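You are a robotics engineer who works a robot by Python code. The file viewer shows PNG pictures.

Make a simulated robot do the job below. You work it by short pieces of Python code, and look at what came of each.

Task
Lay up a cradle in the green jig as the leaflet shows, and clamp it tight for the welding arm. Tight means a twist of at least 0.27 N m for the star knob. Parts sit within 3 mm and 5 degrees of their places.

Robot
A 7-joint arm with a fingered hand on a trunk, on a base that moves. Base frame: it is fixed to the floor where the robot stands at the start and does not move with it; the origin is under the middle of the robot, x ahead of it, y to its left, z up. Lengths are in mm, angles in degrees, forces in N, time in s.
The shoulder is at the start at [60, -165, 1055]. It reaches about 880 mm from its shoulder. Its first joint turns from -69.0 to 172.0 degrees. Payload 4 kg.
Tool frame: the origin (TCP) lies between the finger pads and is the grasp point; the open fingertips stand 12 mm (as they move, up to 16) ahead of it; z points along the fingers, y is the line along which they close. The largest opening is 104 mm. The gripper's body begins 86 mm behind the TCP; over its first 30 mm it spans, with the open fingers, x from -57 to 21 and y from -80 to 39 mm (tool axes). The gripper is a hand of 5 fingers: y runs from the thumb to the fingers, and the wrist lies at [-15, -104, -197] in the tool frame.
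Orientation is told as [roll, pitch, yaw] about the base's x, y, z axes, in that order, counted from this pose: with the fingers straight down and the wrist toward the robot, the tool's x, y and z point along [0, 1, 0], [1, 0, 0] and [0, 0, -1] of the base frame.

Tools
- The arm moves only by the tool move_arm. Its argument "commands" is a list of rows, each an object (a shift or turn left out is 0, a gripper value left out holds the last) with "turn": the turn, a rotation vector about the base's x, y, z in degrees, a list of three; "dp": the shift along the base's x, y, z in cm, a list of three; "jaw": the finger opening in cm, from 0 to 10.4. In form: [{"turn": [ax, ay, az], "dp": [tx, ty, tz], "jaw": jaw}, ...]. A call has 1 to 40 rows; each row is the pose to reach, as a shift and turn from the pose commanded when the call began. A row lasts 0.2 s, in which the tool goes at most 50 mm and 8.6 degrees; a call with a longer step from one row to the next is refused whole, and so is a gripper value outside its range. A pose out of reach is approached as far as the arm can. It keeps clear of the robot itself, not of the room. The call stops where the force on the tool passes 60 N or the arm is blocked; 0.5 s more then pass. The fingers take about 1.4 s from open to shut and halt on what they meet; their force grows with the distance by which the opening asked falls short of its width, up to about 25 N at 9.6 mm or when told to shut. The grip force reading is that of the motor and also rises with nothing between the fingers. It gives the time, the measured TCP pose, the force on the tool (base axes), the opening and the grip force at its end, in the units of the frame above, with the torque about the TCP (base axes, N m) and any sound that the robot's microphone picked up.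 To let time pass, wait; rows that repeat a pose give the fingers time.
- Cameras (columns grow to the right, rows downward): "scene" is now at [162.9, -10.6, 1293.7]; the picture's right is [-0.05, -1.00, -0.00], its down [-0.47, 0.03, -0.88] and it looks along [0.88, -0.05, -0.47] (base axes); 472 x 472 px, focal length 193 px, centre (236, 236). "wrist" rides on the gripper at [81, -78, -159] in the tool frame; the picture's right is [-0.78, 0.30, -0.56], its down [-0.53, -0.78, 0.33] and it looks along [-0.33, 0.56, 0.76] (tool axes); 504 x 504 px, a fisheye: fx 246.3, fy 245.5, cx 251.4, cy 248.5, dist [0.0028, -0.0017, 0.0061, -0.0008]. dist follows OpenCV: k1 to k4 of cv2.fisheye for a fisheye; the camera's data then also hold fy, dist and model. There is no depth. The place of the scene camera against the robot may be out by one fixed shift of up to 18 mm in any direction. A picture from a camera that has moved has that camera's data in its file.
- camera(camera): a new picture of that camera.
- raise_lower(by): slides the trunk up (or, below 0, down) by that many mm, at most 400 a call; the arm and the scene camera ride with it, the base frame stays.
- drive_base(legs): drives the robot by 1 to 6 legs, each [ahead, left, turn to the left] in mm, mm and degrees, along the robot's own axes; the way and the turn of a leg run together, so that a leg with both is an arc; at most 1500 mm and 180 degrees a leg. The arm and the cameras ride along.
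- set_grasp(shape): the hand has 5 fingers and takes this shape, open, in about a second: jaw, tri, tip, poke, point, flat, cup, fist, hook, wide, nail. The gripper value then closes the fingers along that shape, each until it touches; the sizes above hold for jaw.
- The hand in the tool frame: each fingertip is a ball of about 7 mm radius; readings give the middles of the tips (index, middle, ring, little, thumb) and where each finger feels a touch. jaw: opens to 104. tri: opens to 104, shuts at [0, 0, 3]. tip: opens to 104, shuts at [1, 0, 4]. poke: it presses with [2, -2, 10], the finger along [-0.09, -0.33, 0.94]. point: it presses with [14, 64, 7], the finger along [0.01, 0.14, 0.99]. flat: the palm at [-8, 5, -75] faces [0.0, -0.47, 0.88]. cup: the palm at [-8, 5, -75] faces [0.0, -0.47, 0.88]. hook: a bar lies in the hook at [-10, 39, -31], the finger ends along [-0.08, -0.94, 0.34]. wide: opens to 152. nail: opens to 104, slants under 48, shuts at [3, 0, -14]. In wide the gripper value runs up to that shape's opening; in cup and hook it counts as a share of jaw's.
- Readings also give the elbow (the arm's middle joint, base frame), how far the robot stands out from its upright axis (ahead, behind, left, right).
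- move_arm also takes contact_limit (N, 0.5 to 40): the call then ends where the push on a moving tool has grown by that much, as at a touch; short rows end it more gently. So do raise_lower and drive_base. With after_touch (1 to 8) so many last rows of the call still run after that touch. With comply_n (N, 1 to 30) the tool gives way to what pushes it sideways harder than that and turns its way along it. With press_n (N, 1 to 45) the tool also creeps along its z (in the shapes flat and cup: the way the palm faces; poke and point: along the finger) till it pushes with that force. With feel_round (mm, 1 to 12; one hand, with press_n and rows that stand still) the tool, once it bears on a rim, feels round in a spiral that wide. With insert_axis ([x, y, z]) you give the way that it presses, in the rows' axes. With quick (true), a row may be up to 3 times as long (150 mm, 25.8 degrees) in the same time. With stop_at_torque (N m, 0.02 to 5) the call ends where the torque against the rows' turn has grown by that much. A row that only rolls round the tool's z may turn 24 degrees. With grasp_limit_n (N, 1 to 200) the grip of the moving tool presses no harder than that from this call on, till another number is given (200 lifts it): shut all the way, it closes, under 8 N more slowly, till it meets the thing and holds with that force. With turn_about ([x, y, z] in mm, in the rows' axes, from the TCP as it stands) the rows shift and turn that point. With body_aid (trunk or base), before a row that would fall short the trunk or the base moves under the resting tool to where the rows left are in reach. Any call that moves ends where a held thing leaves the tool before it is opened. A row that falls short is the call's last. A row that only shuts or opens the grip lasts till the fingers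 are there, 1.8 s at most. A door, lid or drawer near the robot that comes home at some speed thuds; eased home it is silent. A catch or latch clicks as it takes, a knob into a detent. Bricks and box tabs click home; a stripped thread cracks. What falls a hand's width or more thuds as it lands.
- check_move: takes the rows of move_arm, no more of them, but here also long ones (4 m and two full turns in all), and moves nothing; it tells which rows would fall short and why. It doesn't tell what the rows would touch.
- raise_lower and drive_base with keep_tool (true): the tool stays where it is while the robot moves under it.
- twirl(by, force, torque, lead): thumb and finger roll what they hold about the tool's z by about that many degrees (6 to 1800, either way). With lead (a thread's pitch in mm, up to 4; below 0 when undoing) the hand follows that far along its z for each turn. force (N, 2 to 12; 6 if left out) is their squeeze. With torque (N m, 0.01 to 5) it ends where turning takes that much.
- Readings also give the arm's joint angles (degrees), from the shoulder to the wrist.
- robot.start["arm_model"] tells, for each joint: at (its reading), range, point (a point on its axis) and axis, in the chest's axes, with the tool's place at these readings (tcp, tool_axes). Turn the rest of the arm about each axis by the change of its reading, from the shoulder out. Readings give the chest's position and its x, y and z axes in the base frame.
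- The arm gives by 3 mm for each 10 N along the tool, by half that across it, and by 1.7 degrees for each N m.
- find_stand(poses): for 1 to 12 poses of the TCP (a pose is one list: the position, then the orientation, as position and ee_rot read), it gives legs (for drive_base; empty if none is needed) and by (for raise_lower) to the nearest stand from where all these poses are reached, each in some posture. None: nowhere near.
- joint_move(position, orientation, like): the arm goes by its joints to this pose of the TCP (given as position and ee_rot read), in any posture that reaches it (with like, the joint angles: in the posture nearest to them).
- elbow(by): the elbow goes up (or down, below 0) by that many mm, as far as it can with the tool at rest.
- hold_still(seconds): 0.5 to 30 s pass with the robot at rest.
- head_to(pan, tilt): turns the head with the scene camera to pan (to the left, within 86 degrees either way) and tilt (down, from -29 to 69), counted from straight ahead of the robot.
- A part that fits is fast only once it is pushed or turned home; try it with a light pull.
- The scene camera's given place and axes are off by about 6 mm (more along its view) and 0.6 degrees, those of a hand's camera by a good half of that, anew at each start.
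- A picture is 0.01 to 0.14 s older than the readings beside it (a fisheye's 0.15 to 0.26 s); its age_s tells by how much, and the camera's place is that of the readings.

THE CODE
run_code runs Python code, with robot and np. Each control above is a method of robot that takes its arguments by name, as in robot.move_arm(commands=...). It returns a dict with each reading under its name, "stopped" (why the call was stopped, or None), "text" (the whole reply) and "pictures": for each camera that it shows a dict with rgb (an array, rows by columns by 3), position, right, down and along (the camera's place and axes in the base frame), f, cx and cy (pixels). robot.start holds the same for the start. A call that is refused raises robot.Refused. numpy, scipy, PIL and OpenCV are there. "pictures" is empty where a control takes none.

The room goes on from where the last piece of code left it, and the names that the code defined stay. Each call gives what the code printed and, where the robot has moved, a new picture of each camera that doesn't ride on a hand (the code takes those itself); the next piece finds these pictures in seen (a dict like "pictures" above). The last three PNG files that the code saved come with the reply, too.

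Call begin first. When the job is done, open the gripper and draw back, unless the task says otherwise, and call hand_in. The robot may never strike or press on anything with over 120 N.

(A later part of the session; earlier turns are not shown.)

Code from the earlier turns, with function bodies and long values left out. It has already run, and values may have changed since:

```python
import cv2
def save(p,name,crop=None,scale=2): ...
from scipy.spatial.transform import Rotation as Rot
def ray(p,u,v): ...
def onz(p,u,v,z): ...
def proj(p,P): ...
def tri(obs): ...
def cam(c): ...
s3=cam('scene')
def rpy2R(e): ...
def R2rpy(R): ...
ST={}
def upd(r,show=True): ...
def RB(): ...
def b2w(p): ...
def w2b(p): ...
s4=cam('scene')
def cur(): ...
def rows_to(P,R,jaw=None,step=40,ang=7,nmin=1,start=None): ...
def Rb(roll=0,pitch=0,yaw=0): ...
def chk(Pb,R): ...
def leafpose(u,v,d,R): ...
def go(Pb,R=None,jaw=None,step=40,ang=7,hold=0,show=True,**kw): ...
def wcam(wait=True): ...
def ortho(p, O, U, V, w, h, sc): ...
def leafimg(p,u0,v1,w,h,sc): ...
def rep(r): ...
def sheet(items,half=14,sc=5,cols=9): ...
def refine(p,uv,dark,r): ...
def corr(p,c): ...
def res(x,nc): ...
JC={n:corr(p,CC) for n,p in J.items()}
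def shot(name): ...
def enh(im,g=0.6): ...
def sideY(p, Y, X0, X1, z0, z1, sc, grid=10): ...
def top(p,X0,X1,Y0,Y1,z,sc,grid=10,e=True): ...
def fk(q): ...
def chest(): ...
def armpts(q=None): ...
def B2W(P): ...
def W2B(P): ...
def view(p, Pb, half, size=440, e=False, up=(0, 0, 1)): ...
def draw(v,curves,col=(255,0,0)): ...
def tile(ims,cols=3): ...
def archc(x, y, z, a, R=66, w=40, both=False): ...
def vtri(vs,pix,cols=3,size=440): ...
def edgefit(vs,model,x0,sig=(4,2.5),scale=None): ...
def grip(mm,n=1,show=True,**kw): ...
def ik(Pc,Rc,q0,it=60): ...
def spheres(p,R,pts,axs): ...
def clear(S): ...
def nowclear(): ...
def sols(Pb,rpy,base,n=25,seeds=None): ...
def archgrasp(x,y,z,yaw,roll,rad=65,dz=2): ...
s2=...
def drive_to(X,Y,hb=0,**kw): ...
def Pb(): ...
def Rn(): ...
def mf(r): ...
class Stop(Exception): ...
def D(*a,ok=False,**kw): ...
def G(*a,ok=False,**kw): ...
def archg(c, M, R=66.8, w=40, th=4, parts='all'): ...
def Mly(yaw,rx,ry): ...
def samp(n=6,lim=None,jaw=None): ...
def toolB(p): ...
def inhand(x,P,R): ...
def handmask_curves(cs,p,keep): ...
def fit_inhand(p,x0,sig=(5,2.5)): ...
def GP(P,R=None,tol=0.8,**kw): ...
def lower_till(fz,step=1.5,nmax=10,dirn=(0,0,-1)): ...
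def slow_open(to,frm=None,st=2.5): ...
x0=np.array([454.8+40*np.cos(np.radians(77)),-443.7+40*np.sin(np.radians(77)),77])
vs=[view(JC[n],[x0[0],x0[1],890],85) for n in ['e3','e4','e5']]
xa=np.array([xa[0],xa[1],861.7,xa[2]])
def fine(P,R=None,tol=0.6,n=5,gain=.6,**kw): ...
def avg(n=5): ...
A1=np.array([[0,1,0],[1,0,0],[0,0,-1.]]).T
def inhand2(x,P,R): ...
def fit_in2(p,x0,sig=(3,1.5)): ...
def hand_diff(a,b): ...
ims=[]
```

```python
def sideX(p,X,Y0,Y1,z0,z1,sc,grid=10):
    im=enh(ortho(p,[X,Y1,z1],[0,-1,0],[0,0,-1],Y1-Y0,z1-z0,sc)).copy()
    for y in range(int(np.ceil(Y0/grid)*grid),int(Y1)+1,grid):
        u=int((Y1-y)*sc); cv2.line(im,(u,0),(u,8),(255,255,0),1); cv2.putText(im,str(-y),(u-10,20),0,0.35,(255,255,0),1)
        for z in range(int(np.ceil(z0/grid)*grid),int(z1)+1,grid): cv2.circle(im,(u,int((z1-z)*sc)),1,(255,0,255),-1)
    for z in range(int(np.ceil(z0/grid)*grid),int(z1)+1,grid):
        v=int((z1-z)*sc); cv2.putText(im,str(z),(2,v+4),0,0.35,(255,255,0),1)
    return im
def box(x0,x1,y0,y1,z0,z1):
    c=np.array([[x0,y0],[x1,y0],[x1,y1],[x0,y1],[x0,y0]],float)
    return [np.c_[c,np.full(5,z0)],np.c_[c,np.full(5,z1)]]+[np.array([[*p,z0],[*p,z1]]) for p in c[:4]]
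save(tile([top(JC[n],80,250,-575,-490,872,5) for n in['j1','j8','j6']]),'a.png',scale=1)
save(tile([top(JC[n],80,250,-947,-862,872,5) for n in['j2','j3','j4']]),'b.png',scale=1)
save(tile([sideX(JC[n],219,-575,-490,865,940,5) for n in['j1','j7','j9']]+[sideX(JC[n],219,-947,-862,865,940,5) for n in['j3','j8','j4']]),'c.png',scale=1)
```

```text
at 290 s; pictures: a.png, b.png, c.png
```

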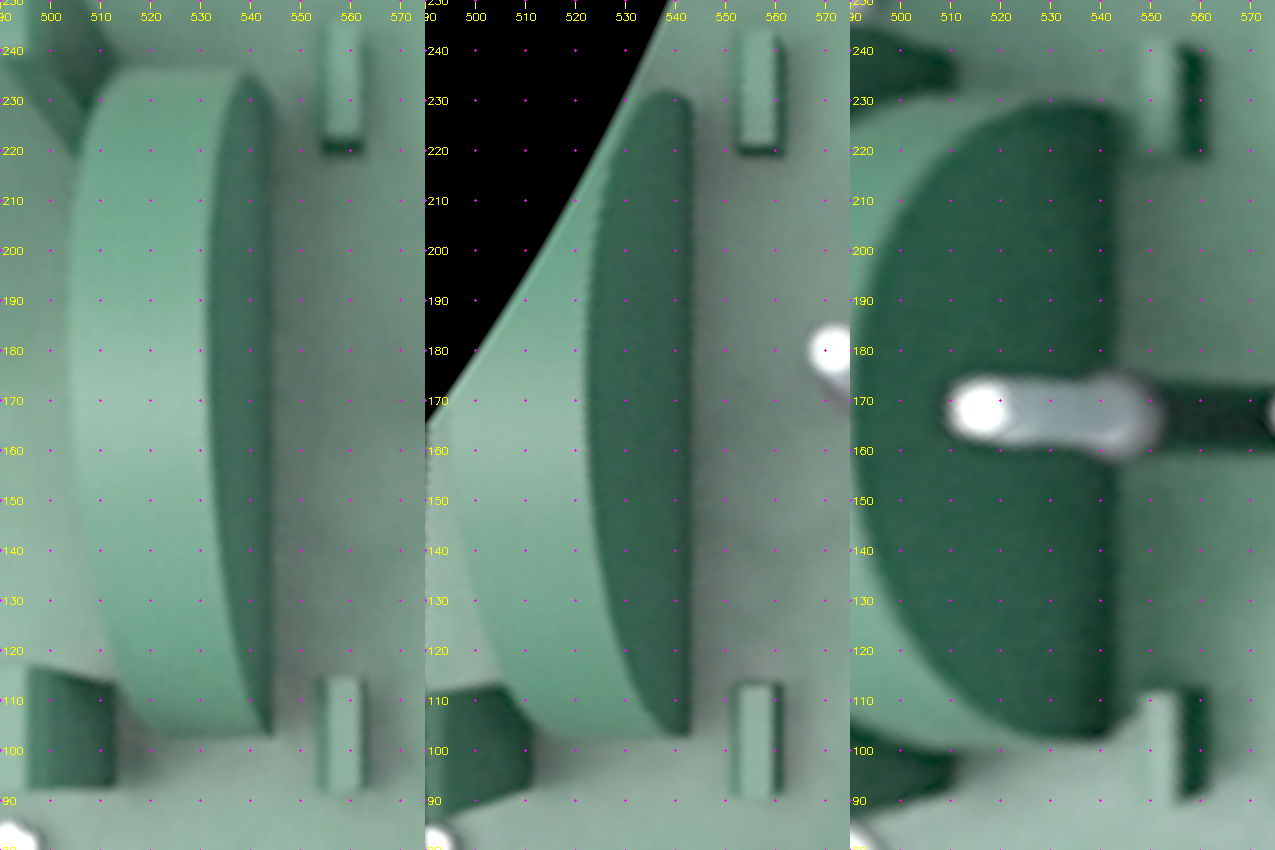

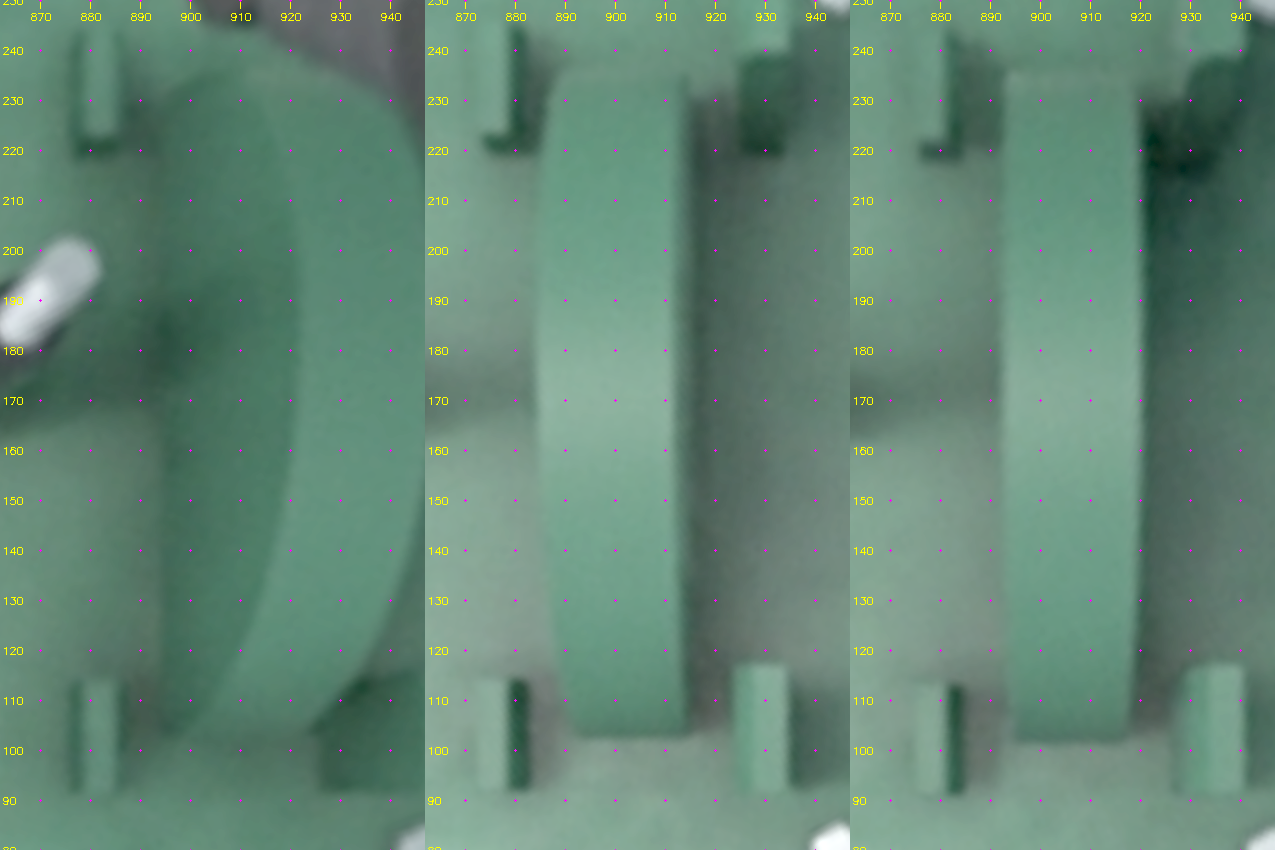

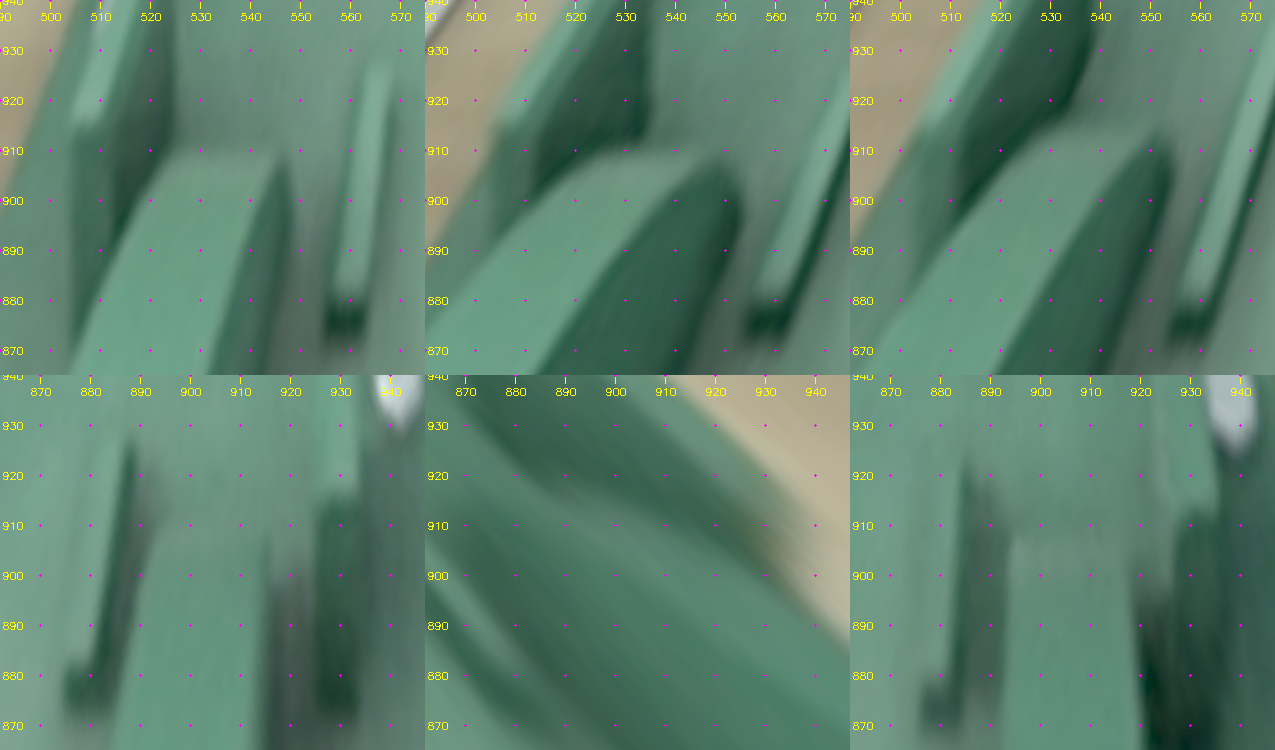

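```python
def S(P,R=None,v=40,w=12,hold=2,q=True,ok=False,jaw=None,**kw):
    # smooth move: peak speeds v mm/s, w deg/s
    p,Rc=cur();Rt=Rc if R is None else RB()@(rpy2R(R) if len(np.shape(R))==1 else R)
    dp=b2w(P)-p;rv=Rot.from_matrix(Rt@Rc.T).as_rotvec(degrees=True)
    n=int(np.clip(np.ceil(max(np.linalg.norm(dp)/v,np.linalg.norm(rv)/w)*1.57/.2),3,40-hold))
    s=(1-np.cos(np.pi*np.arange(1,n+1)/n))/2
    rows=[{'dp':[float(x) for x in dp*k/10],'turn':[float(x) for x in rv*k]} for k in s]
    if jaw is not None:
        for r in rows: r['jaw']=jaw/10
    r=upd(robot.move_arm(commands=rows+[rows[-1]]*hold,**kw),False);rep(r)
    if q: print('    q',ST['joint angles'],nowclear())
    if (r['stopped'] or 'out of reach' in r['text']) and not ok: raise Stop(str(r['stopped']))
    return r
S([458,-420,955],[0,0,80],v=30)
S([440,-533,958],[0,0,90],v=50)
S([370,-533,985],[0,0,90],v=50)
avg(3)
shot('f3');save(JC['f3'],'a.png')
```

```text
t 291.6 stop None | Pb [ 458.14 -419.58  955.5 ] rpy [-0.2 -0.1 79.9] F [-0.4  0.1 -2.2] T [0.02 0.04 0.03] open 36.0 ff 10.2 elb [ 238. -724. 1293.]
    ['mean force: [-0.19, 0.02, -2.78]', 'touch: [[9.4, 19.5, 4.3], [-9.7, 19.9, 4.0], -, -, [-0.8, -20.1, 2.8]]']
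    q [81.9, 37.0, -111.7, 56.3, -48.1, 35.9, 126.5] {'leaf': 57, 'back': 103, 'right': 418, 'table': 159}
t 295.9 stop None | Pb [ 439.46 -532.35  959.  ] rpy [ 0.2  0.3 90. ] F [ 0.1  0.1 -3.5] T [ 0.02 -0.02  0.01] open 35.6 ff 10.4 elb [ 221. -815. 1292.]
    ['mean force: [-0.19, -0.08, -2.81]', 'touch: [[8.9, 19.7, 4.4], [-8.8, 19.7, 4.2], -, -, [0.0, -20.2, 2.8]]']
    q [80.0, 52.2, -107.1, 64.8, -46.3, 45.2, 109.3] {'leaf': 157, 'back': 104, 'right': 329, 'table': 162}
t 298.8 stop None | Pb [ 369.03 -533.19  985.6 ] rpy [-0.2 -0.3 89.9] F [-0.5  1.  -1.7] T [ 0.02 -0.02  0.02] open 35.8 ff 10.0 elb [ 200. -865. 1323.]
    ['mean force: [-0.01, -0.38, -2.79]', 'touch: [[8.1, 19.8, 4.5], [-8.6, 19.2, 4.0], -, -, [0.2, -20.1, 3.3]]']
    q [87.4, 61.8, -113.2, 87.8, -56.9, 37.0, 123.9] {'leaf': 132, 'back': 170, 'right': 278, 'table': 189}
299.7 op 35.8 touch [[8.2, 20.3, 4.2], [-8.8, 19.8, 4.0], [0.2, -19.9, 2.9]] tips [[7.6, 25.3, 3.4], [-8.8, 24.7, 4.5], [-0.4, -26.5, 3.1]]
at 300 s; pictures: scene, a.png
```

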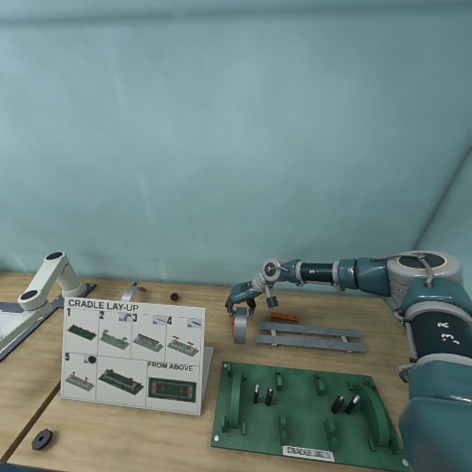

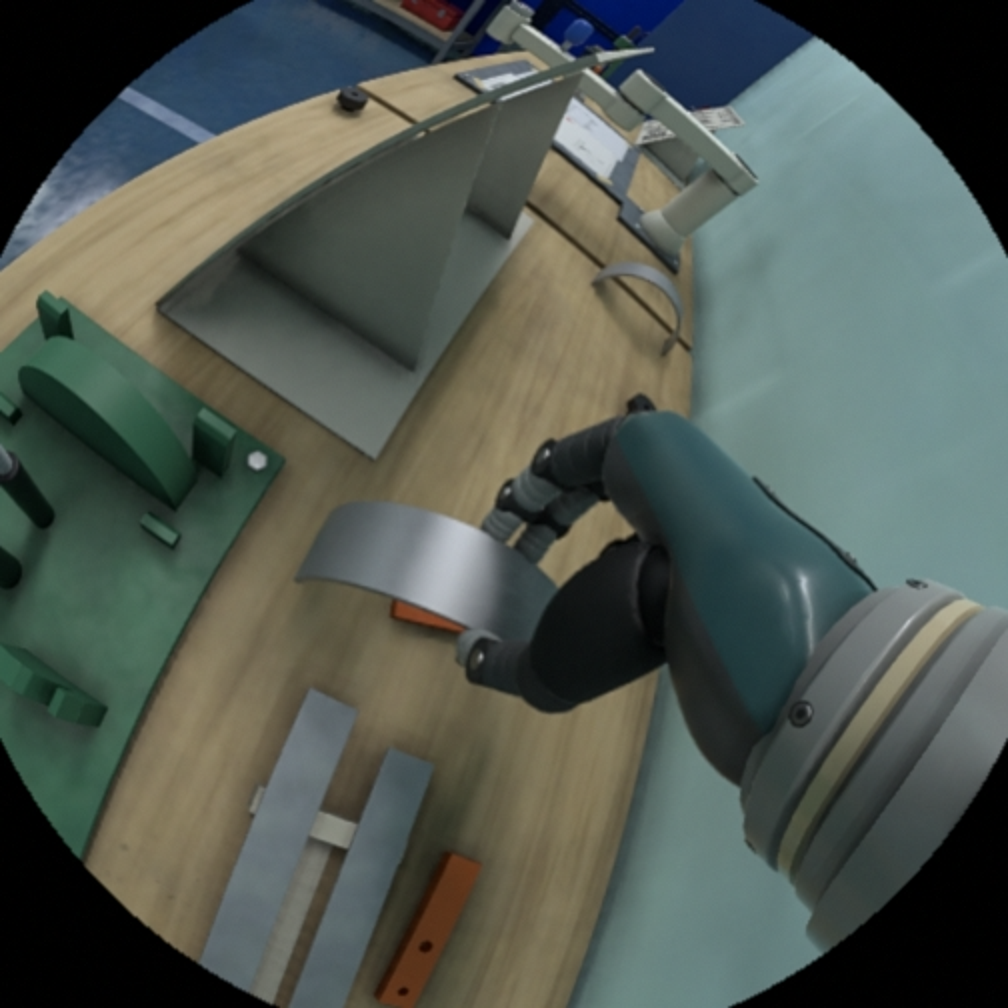

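```python
r=robot.check_move(commands=rows_to(b2w([166,-533,1012]),RB()@rpy2R([0,0,90]),step=20)+rows_to(b2w([166,-533,938]),RB()@rpy2R([0,0,90]),step=500));print(r['text'])
assert 'every row' in r['text']
S([320,-533,1012],[0,0,90],v=45)
S([240,-533,1012],[0,0,90],v=45)
S([166,-533,1012],[0,0,90],v=45)
shot('f4');save(JC['f4'],'a.png')
```

```text
every row is in reach
fingertips at the last pose, as now bent (base frame): [[769.0, -545.0, 933.0], [786.0, -540.0, 933.0], [811.0, -563.0, 1002.0], [821.0, -561.0, 1007.0], [792.0, -591.0, 934.0]]
t 302.8 stop None | Pb [ 319.93 -532.72 1011.3 ] rpy [ 0.   0.  90.2] F [-1.  -0.4 -2. ] T [-0.03 -0.   -0.03] open 35.9 ff 10.0 elb [ 190. -891. 1338.]
    ['mean force: [0.04, 0.21, -2.44]', 'touch: [[7.2, 20.0, 4.1], [-8.8, 20.9, 4.5], -, -, [0.3, -19.9, 2.8]]']
    q [93.7, 66.9, -117.0, 101.0, -66.6, 35.4, 136.5] {'leaf': 100, 'back': 214, 'right': 251, 'table': 215}
t 306.1 stop None | Pb [ 242.03 -533.05 1010.9 ] rpy [-0.  -0.1 90.2] F [-0.5  0.5 -1.9] T [0.02 0.03 0.05] open 35.9 ff 10.3 elb [ 171. -913. 1345.]
    ['mean force: [-0.05, 0.14, -1.89]', 'touch: [[7.9, 20.5, 3.9], [-8.9, 19.5, 3.8], -, -, [0.5, -20.1, 2.1]]']
    q [96.0, 71.5, -122.2, 117.1, -85.7, 30.3, 156.2] {'leaf': 85, 'back': 288, 'right': 229, 'table': 215}
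t 310.0 stop None | Pb [ 164.85 -533.4  1012.8 ] rpy [ 0.2 -0.1 90.2] F [-0.1 -0.4 -2.5] T [ 0.02  0.   -0.03] open 35.5 ff 10.3 elb [ 139. -948. 1279.]
    ['mean force: [0.04, -0.34, -2.45]', 'touch: [[9.1, 19.8, 3.9], [-7.9, 20.0, 4.0], -, -, [-0.4, -19.5, 2.3]]']
    q [92.1, 79.6, -107.4, 135.2, -97.3, 42.3, 174.5] {'leaf': 107, 'back': 362, 'right': 195, 'table': 215}
at 311 s; pictures: scene, a.png
```

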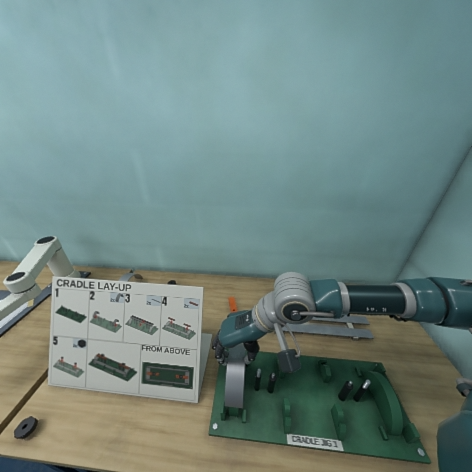

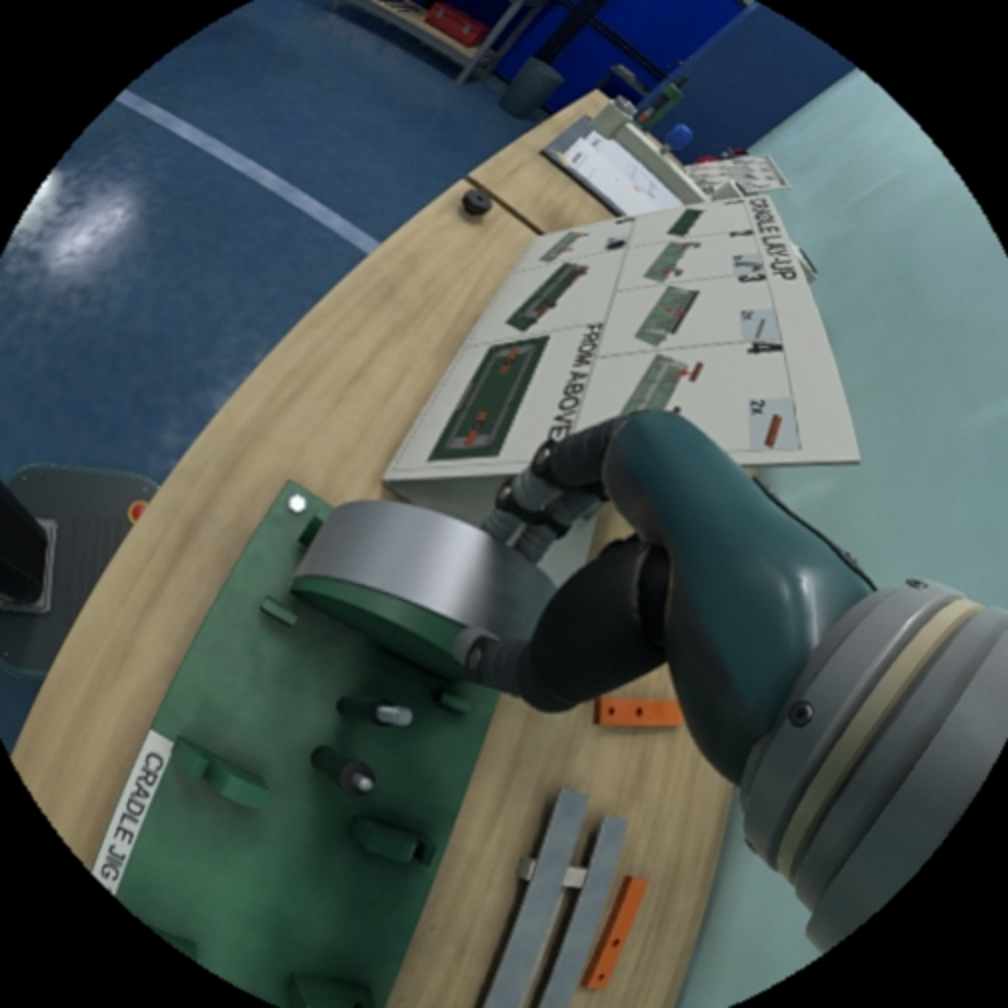

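```python
JX,JY,JZ=165.7,-718.6,872.
def circ(c,r,n=24):
    t=np.linspace(0,2*np.pi,n);return np.array(c)+r*np.c_[np.cos(t),np.sin(t),0*t]
def jigmodel(o=(0,0,0)):
    C=[]
    for s in(-1,1):
        C+=[circ([JX,JY+s*128.8,965],4),circ([JX,JY+s*92.4,952.8],2.5)]
        for t in(-1,1):
            C+=[circ([JX+t*86.3,JY+s*226.2,876],6)]
            C+=box(JX+t*53,JX+t*75,JY+s*156.5,JY+s*164.3,JZ,JZ+8)[:2]
            C+=box(JX+t*53,JX+t*73,JY+s*206.2,JY+s*214.2,JZ,JZ+43)[:2]
            C+=box(JX+t*30.5,JX+t*82,JY+s*53.5,JY+s*65.5,JZ,JZ+8)[:1]
    C+=box(JX-99.5,JX+99.5,JY-239.5,JY+239.5,JZ,JZ)[:1]
    return [c+np.array(o) for c in C]
def hand_arch_fit(p,x0):
    P,R=toolB(p);c,M=inhand2(x0,P,R);v=view(p,c+M[:,2]*45+M[:,1]*20,70,600,up=R@[0,1,0])
    def model(x):
        c,M=inhand2(x,P,R);t=np.linspace(0,np.pi,60);ax,sp,cr=M.T
        e=lambda s,r: c+s*20*ax+r*np.cos(t)[:,None]*sp+r*np.sin(t)[:,None]*cr
        return [e(1,66.8)[9:27],e(-1,62.8)[:26],np.array([e(1,66.8)[7],e(-1,66.8)[7]])]
    return v,model
p=JC['f4'];P_,R_=toolB(p)
v=view(p,[165,-560,900],130,900,up=(0,1,0))
im=draw(v,jigmodel(),(255,255,0));v2=dict(v,rgb=im)
save(draw(v2,archg(*inhand2([0,0,2,0,0,0],P_,R_))),'a.png',scale=1.2)
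for n,uv,k in[('f4',(297,503),'bFL'),('f3',(257,460),'bBL')]:
    u=refine(JC[n],(uv[0]/2,uv[1]/2),False,7);print(k,w2b(onz(JC[n],*u,876)))
print(w2b(onz(p,405/2-.25,716/2-.25,965)),w2b(onz(p,365/2-.25,784/2-.25,952.8)))
```

```text
bFL [  80.27 -491.96  876.  ]
bBL [ 251.65 -492.8   876.  ]
[ 167.22 -589.94  965.  ] [ 166.3  -626.26  952.8 ]
at 311 s; pictures: a.png
```

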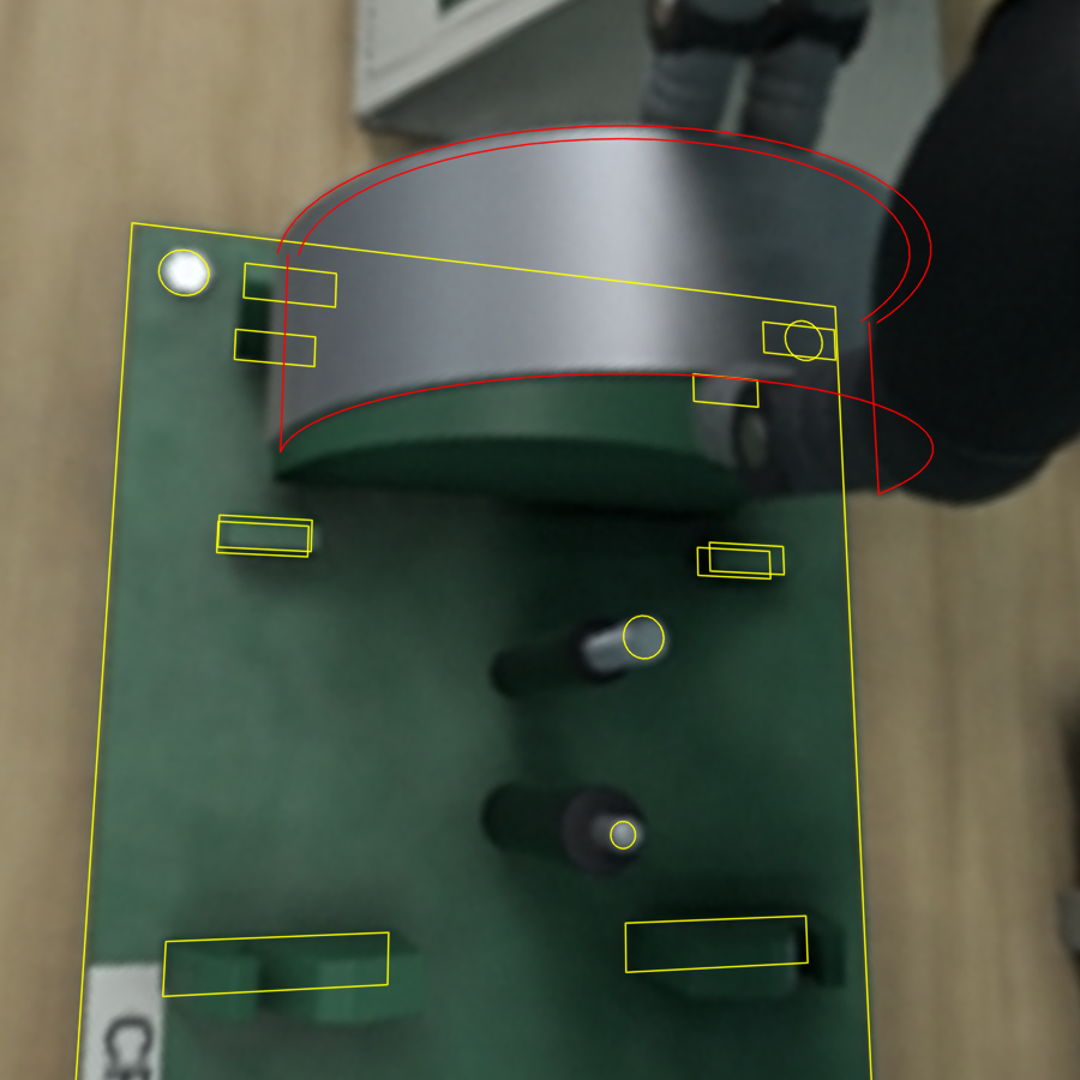

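```python
robot.head_to(pan=-30,tilt=50)
S([166.3,-534,990],[0,0,90],v=20)
S([166.3,-534,968],[0,0,90],v=15,contact_limit=2)
S([166.3,-534,952],[0,0,90],v=12,contact_limit=2)
p=shot('f5');P_,R_=toolB(p)
v=view(p,[150,-540,900],90,600,up=(0,1,0))
v2=dict(v,rgb=draw(v,jigmodel(),(255,255,0)))
save(np.hstack([draw(v2,archg(*inhand2([0,0,2,0,0,0],P_,R_))),view(cam('scene'),[130,-534,905],70,600)['rgb']]),'a.png',scale=1)
```

```text
t 314.2 stop None | Pb [ 166.45 -534.    990.8 ] rpy [ 0.2  0.2 90. ] F [-0.   0.3 -2.8] T [-0.03 -0.02 -0.03] open 35.5 ff 9.8 elb [ 136. -948. 1227.]
    ['mean force: [0.0, -0.06, -2.28]', 'touch: [[8.4, 20.5, 3.5], [-9.5, 19.6, 4.3], -, -, [0.2, -19.5, 2.9]]']
    q [83.7, 80.1, -94.1, 135.6, -94.9, 47.0, 174.4] {'leaf': 99, 'back': 361, 'right': 193, 'table': 194}
t 317.8 stop None | Pb [ 167.33 -531.44  967.3 ] rpy [-0.3 -0.2 89.5] F [-0.4  0.1 -2.7] T [-0.02  0.01 -0.02] open 35.5 ff 9.9 elb [ 125. -952. 1162.]
    ['mean force: [0.27, 0.16, -2.54]', 'touch: [[9.5, 19.9, 4.5], [-9.3, 20.5, 3.6], -, -, [0.2, -19.8, 3.0]]']
    q [34.6, 76.2, -44.0, 135.6, -100.4, 55.1, 173.2] {'leaf': 96, 'back': 364, 'right': 191, 'table': 172}
t 320.6 stop None | Pb [ 166.26 -533.94  951.5 ] rpy [-0.2 -0.2 90. ] F [-0.4  0.7 -2.3] T [-0.01  0.01 -0.01] open 35.5 ff 10.1 elb [ 119. -952. 1156.]
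    ['mean force: [-0.2, 0.23, -2.63]', 'touch: [[8.2, 20.2, 4.2], [-8.7, 19.9, 4.2], -, -, [-0.5, -20.2, 3.2]]']
    q [32.4, 76.3, -45.1, 134.7, -101.7, 52.9, 171.5] {'leaf': 95, 'back': 363, 'right': 190, 'table': 155}
at 321 s; pictures: scene, a.png
```

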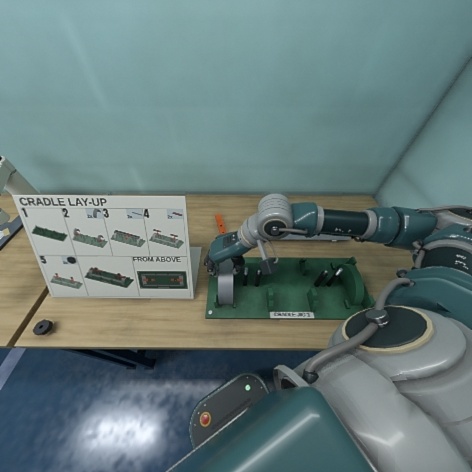

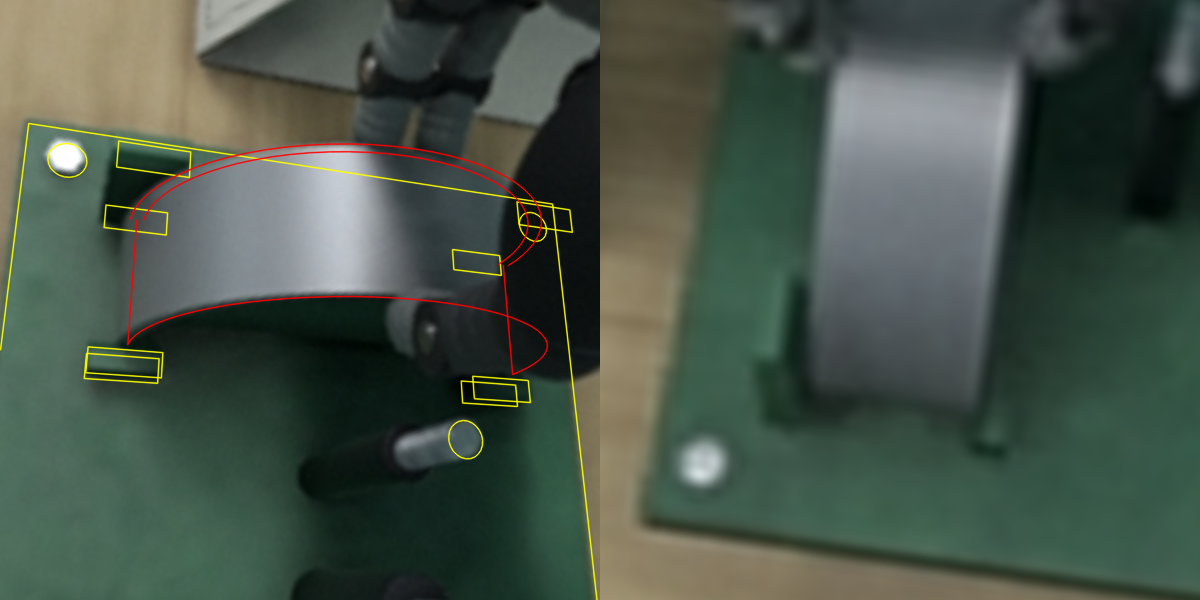

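```python
fine([166.2,-533.7,948],[0,0,90],n=3)
ok=lower_till(-0.3,1.6,10);print(ok)
p=shot('f6');P_,R_=toolB(p)
v=view(p,[150,-540,900],90,600,up=(0,1,0))
v2=dict(v,rgb=draw(v,jigmodel(),(255,255,0)))
def seatL(s=1): return archg([JX,JY+s*185.3,JZ],np.array([[0,1,0],[-1,0,0],[0,0,1.]]).T)
save(np.hstack([draw(v2,seatL()),view(cam('scene'),[130,-534,905],70,600)['rgb']]),'a.png',scale=1)
```

```text
fine 2 [ 166.41 -535.14  948.7 ] [ 0.   0.  90.5]
   [ 165.81 -534.01  946.2 ] [-0.44  1.67 -2.59]
   [ 166.4  -533.46  943.5 ] [-0.08  0.78 -2.41]
   [ 166.44 -535.04  941.8 ] [ 0.16  1.39 -1.86]
   [ 166.59 -533.52  941.6 ] [-1.61  0.86 -0.15]
True
at 328 s; pictures: scene, a.png
```

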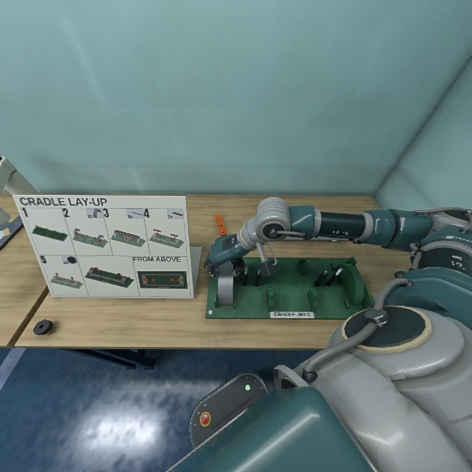

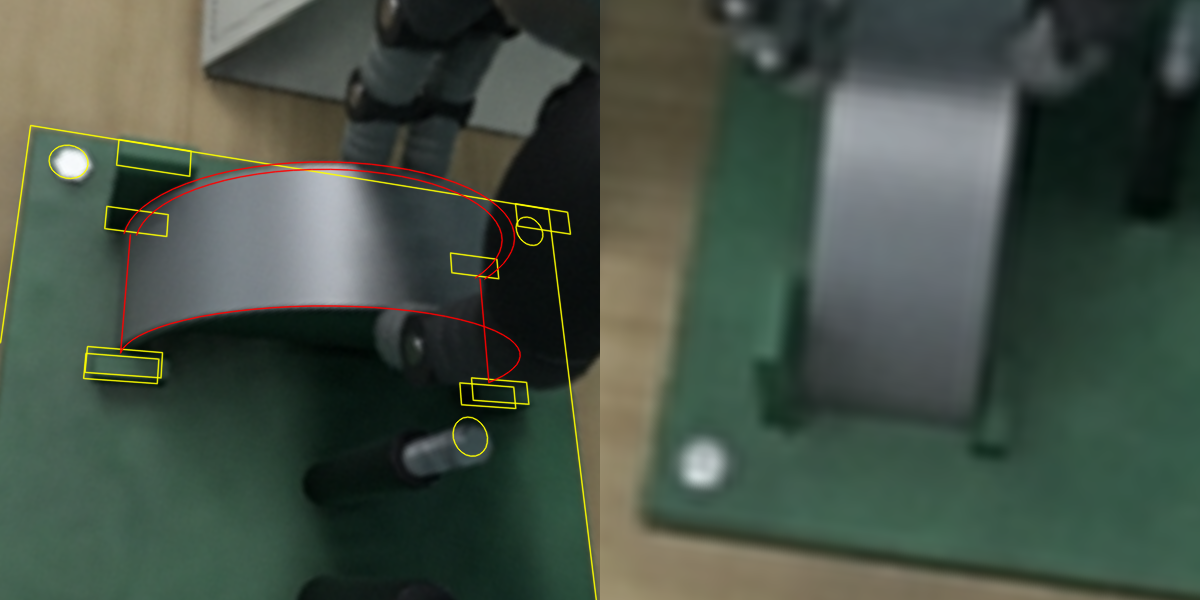

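```python
ok=lower_till(2.0,1.2,4);print(ok,ST.get('touch'))
p=shot('f7')
v=view(p,[150,-540,900],90,600,up=(0,1,0))
v2=dict(v,rgb=draw(v,jigmodel(),(255,255,0)))
save(np.hstack([draw(v2,seatL()),view(cam('scene'),[130,-534,905],70,600)['rgb']]),'a.png',scale=1)
```

```text
[ 166.76 -533.67  941.1 ] [-1.92  1.65  2.4 ]
True [[9.3, 19.8, 3.5], [-8.9, 19.9, 3.2], None, None, [-0.3, -19.6, 2.5]]
at 330 s; pictures: scene, a.png
```

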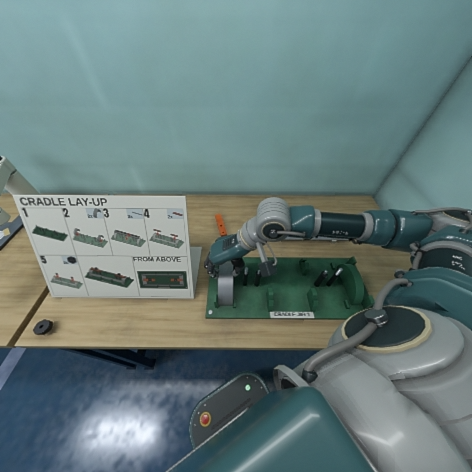

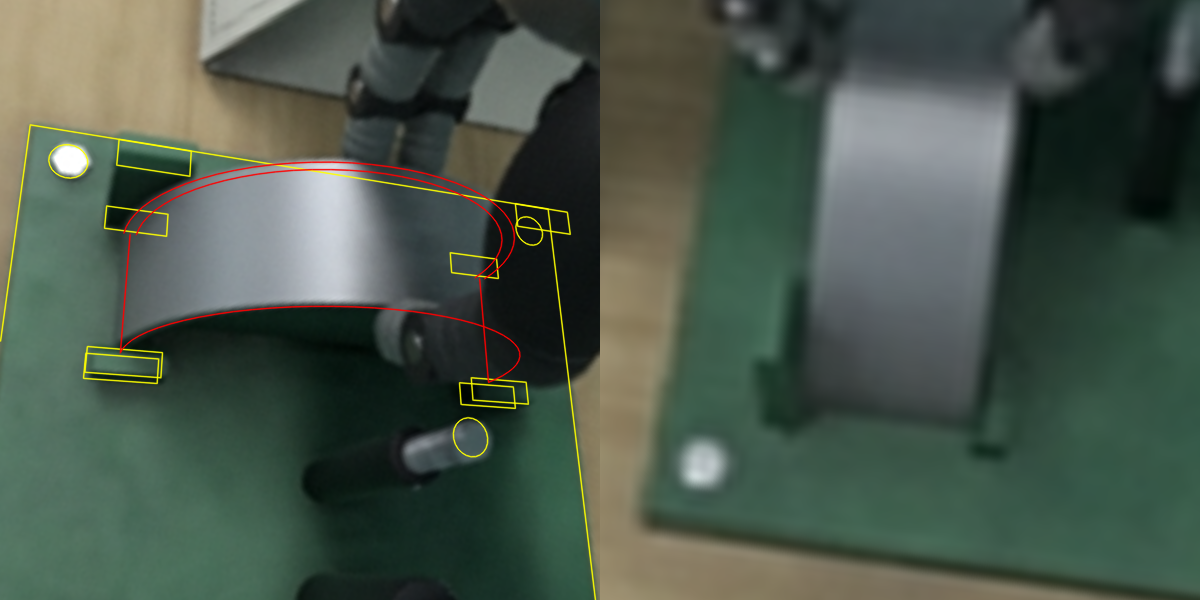

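```python
D([0,0,0.8],hold=2)
slow_open(48)
S(Pb()+[0,0,75],v=50,contact_limit=4)
shot('g1')
S([280,-540,1040],[0,0,70],v=120,w=30)
shot('g2')
ims=[]
for n in['g1','g2']:
    v=view(JC[n],[165,-535,900],90,600,up=(0,1,0));ims+=[enh(v['rgb']),draw(dict(v,rgb=draw(v,jigmodel((0,0,1.5)),(255,255,0))),[c+[0,0,1.5] for c in seatL()])]
save(tile(ims,2),'a.png',scale=1)
```

```text
t 330.5 stop None | Pb [ 166.95 -533.73  941.2 ] rpy [ 0.   0.  90.5] F [-1.4  1.3  1.5] T [ 0.07 -0.03 -0.02] open 35.7 ff 10.0 elb [ 119. -951. 1150.]
    ['mean force: [-1.59, 1.34, 1.89]', 'touch: [[8.7, 19.6, 4.1], [-7.9, 19.8, 3.9], -, -, [0.2, -20.0, 2.4]]']
t 333.1 stop None | Pb [ 167.33 -533.85  940.6 ] rpy [-0.   0.1 90.5] F [-0.2  0.7 -0.6] T [ 0.03 -0.01 -0.03] open 46.9 ff 0.0 elb [ 120. -950. 1149.]
    ['mean force: [-0.32, 0.25, 0.06]']
t 337.1 stop None | Pb [ 167.47 -535.77 1014.5 ] rpy [-0.   0.1 90.5] F [-0.3 -0.1  0.3] T [0.01 0.04 0.01] open 47.1 ff 0.1 elb [ 125. -941. 1125.]
    ['mean force: [0.63, -0.14, -0.07]']
    q [26.8, 69.9, -22.3, 136.5, -94.1, 70.3, 172.9] {'leaf': 108, 'back': 361, 'right': 203, 'table': 207}
t 339.8 stop None | Pb [ 280.23 -537.73 1040.7 ] rpy [ 0.3  0.1 69.8] F [-0.3 -0.5  0. ] T [ 0.01 -0.01 -0.01] open 47.1 ff 0.1 elb [ 131. -813. 1000.]
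    ['mean force: [0.24, 0.2, -0.28]']
    q [27.4, 38.2, 1.3, 121.8, -115.8, 103.9, 173.1] {'leaf': 94, 'back': 287, 'right': 330, 'table': 83}
at 340 s; pictures: scene, a.png
```

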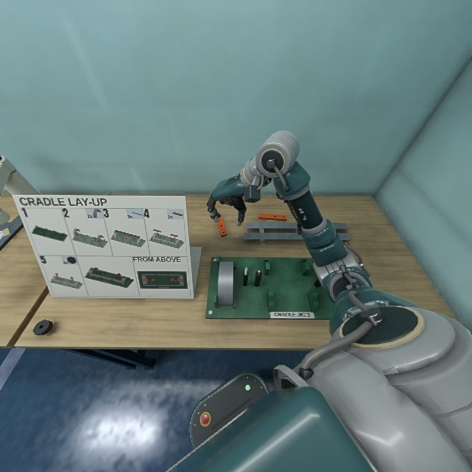

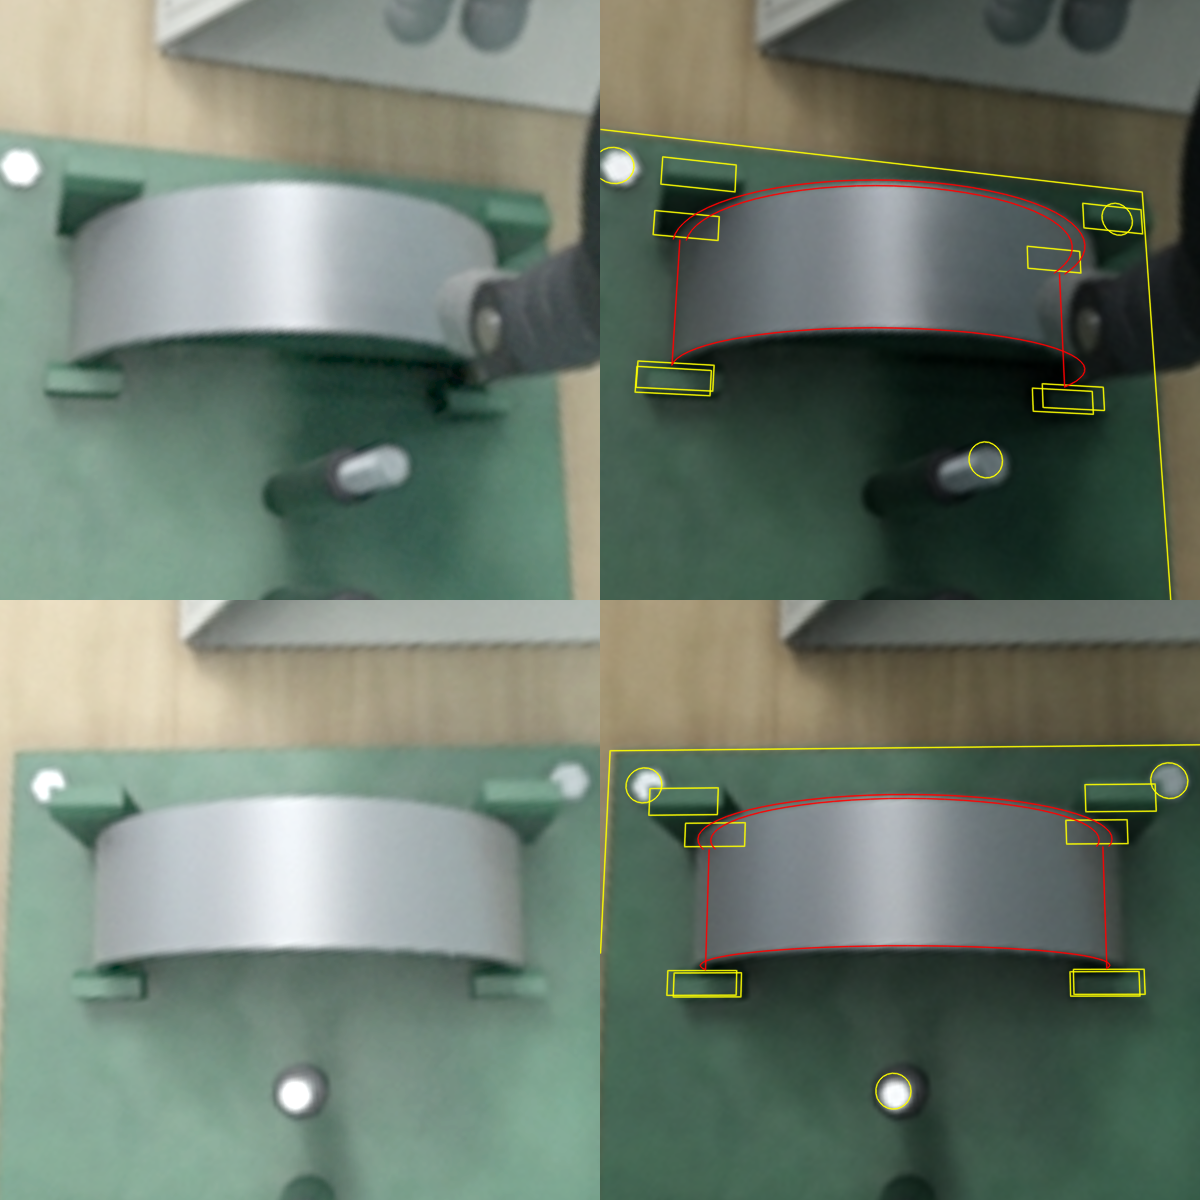

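```python
print(ST['trunk travel left (down, up)'])
rep(upd(robot.raise_lower(by=min(75,ST['trunk travel left (down, up)'][1]-3)),False));print(nowclear())
JP=np.array([[JX,JY+s*d,z] for s in(-1,1) for d,z in[(128.8,966),(92.4,955),(185,941)]]+[[JX+t*60,JY+s*d,918] for s in(-1,1) for t in(-1,1) for d in(60,210)])
_clear=clear
def clear(S):
    c=_clear(S);c['jig']=round((np.linalg.norm(S[:,None,:3]-JP[None],axis=2).min(1)-S[:,3]).min());return c
print(nowclear())
vs=[view(JC[n],[490,-45,890],85) for n in ['V1','a3','f3','j4','j6','a1']]
xb=edgefit(vs,lambda x:archc(x[0],x[1],861.7,x[2],66.8,40),[490,-40,90],sig=(10,5,2.5));print(xb)
save(tile([draw(v,archc(xb[0],xb[1],861.7,xb[2],66.8,40)) for v in vs],3),'a.png',scale=1)
# the teaching arm on the next bench
for nm,o in dict(top=[(s4,254/2,319/2),(s3,21/2,141/2),(s2,735/2,385/2)],elb=[(s4,271/2,381/2),(s3,148/2,172/2),(s2,826/2,442/2)],blue=[(s4,241/2,434/2),(s3,176/2,228/2),(s2,830/2,495/2)],ring=[(s4,228/2,489/2),(s3,211/2,290/2),(s2,825/2,560/2)]).items():
    X,e=tri(o);print(nm,w2b(X),np.abs(e).max())
```

```text
[-723.0, 187.0]
t 341.9 stop None | Pb [ 279.5  -539.07 1115.1 ] rpy [ 0.3  0.1 69.8] F [-0.4  0.2 -0.2] T [ 0.03 -0.02  0.03] open 47.1 ff 0.1 elb [ 135. -812. 1074.]
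{'leaf': 121, 'back': 288, 'right': 330, 'table': 157}
{'leaf': 121, 'back': 288, 'right': 330, 'table': 157, 'jig': 63}
[487.94 -43.18  86.97]
Traceback (most recent call last):
  File "code56", line 14, in <module>
    X,e=tri(o);print(nm,w2b(X),np.abs(e).max())
        ~~~^^^
  File "code2", line 30, in tri
    d=ray(p,u,v);M=np.eye(3)-np.outer(d,d);A+=M;b+=M@np.array(p['position'])
  File "code2", line 5, in ray
    if p.get('model')=='fisheye':
       ^^^^^
AttributeError: 'list' object has no attribute 'get'
at 342 s; pictures: scene, a.png
```

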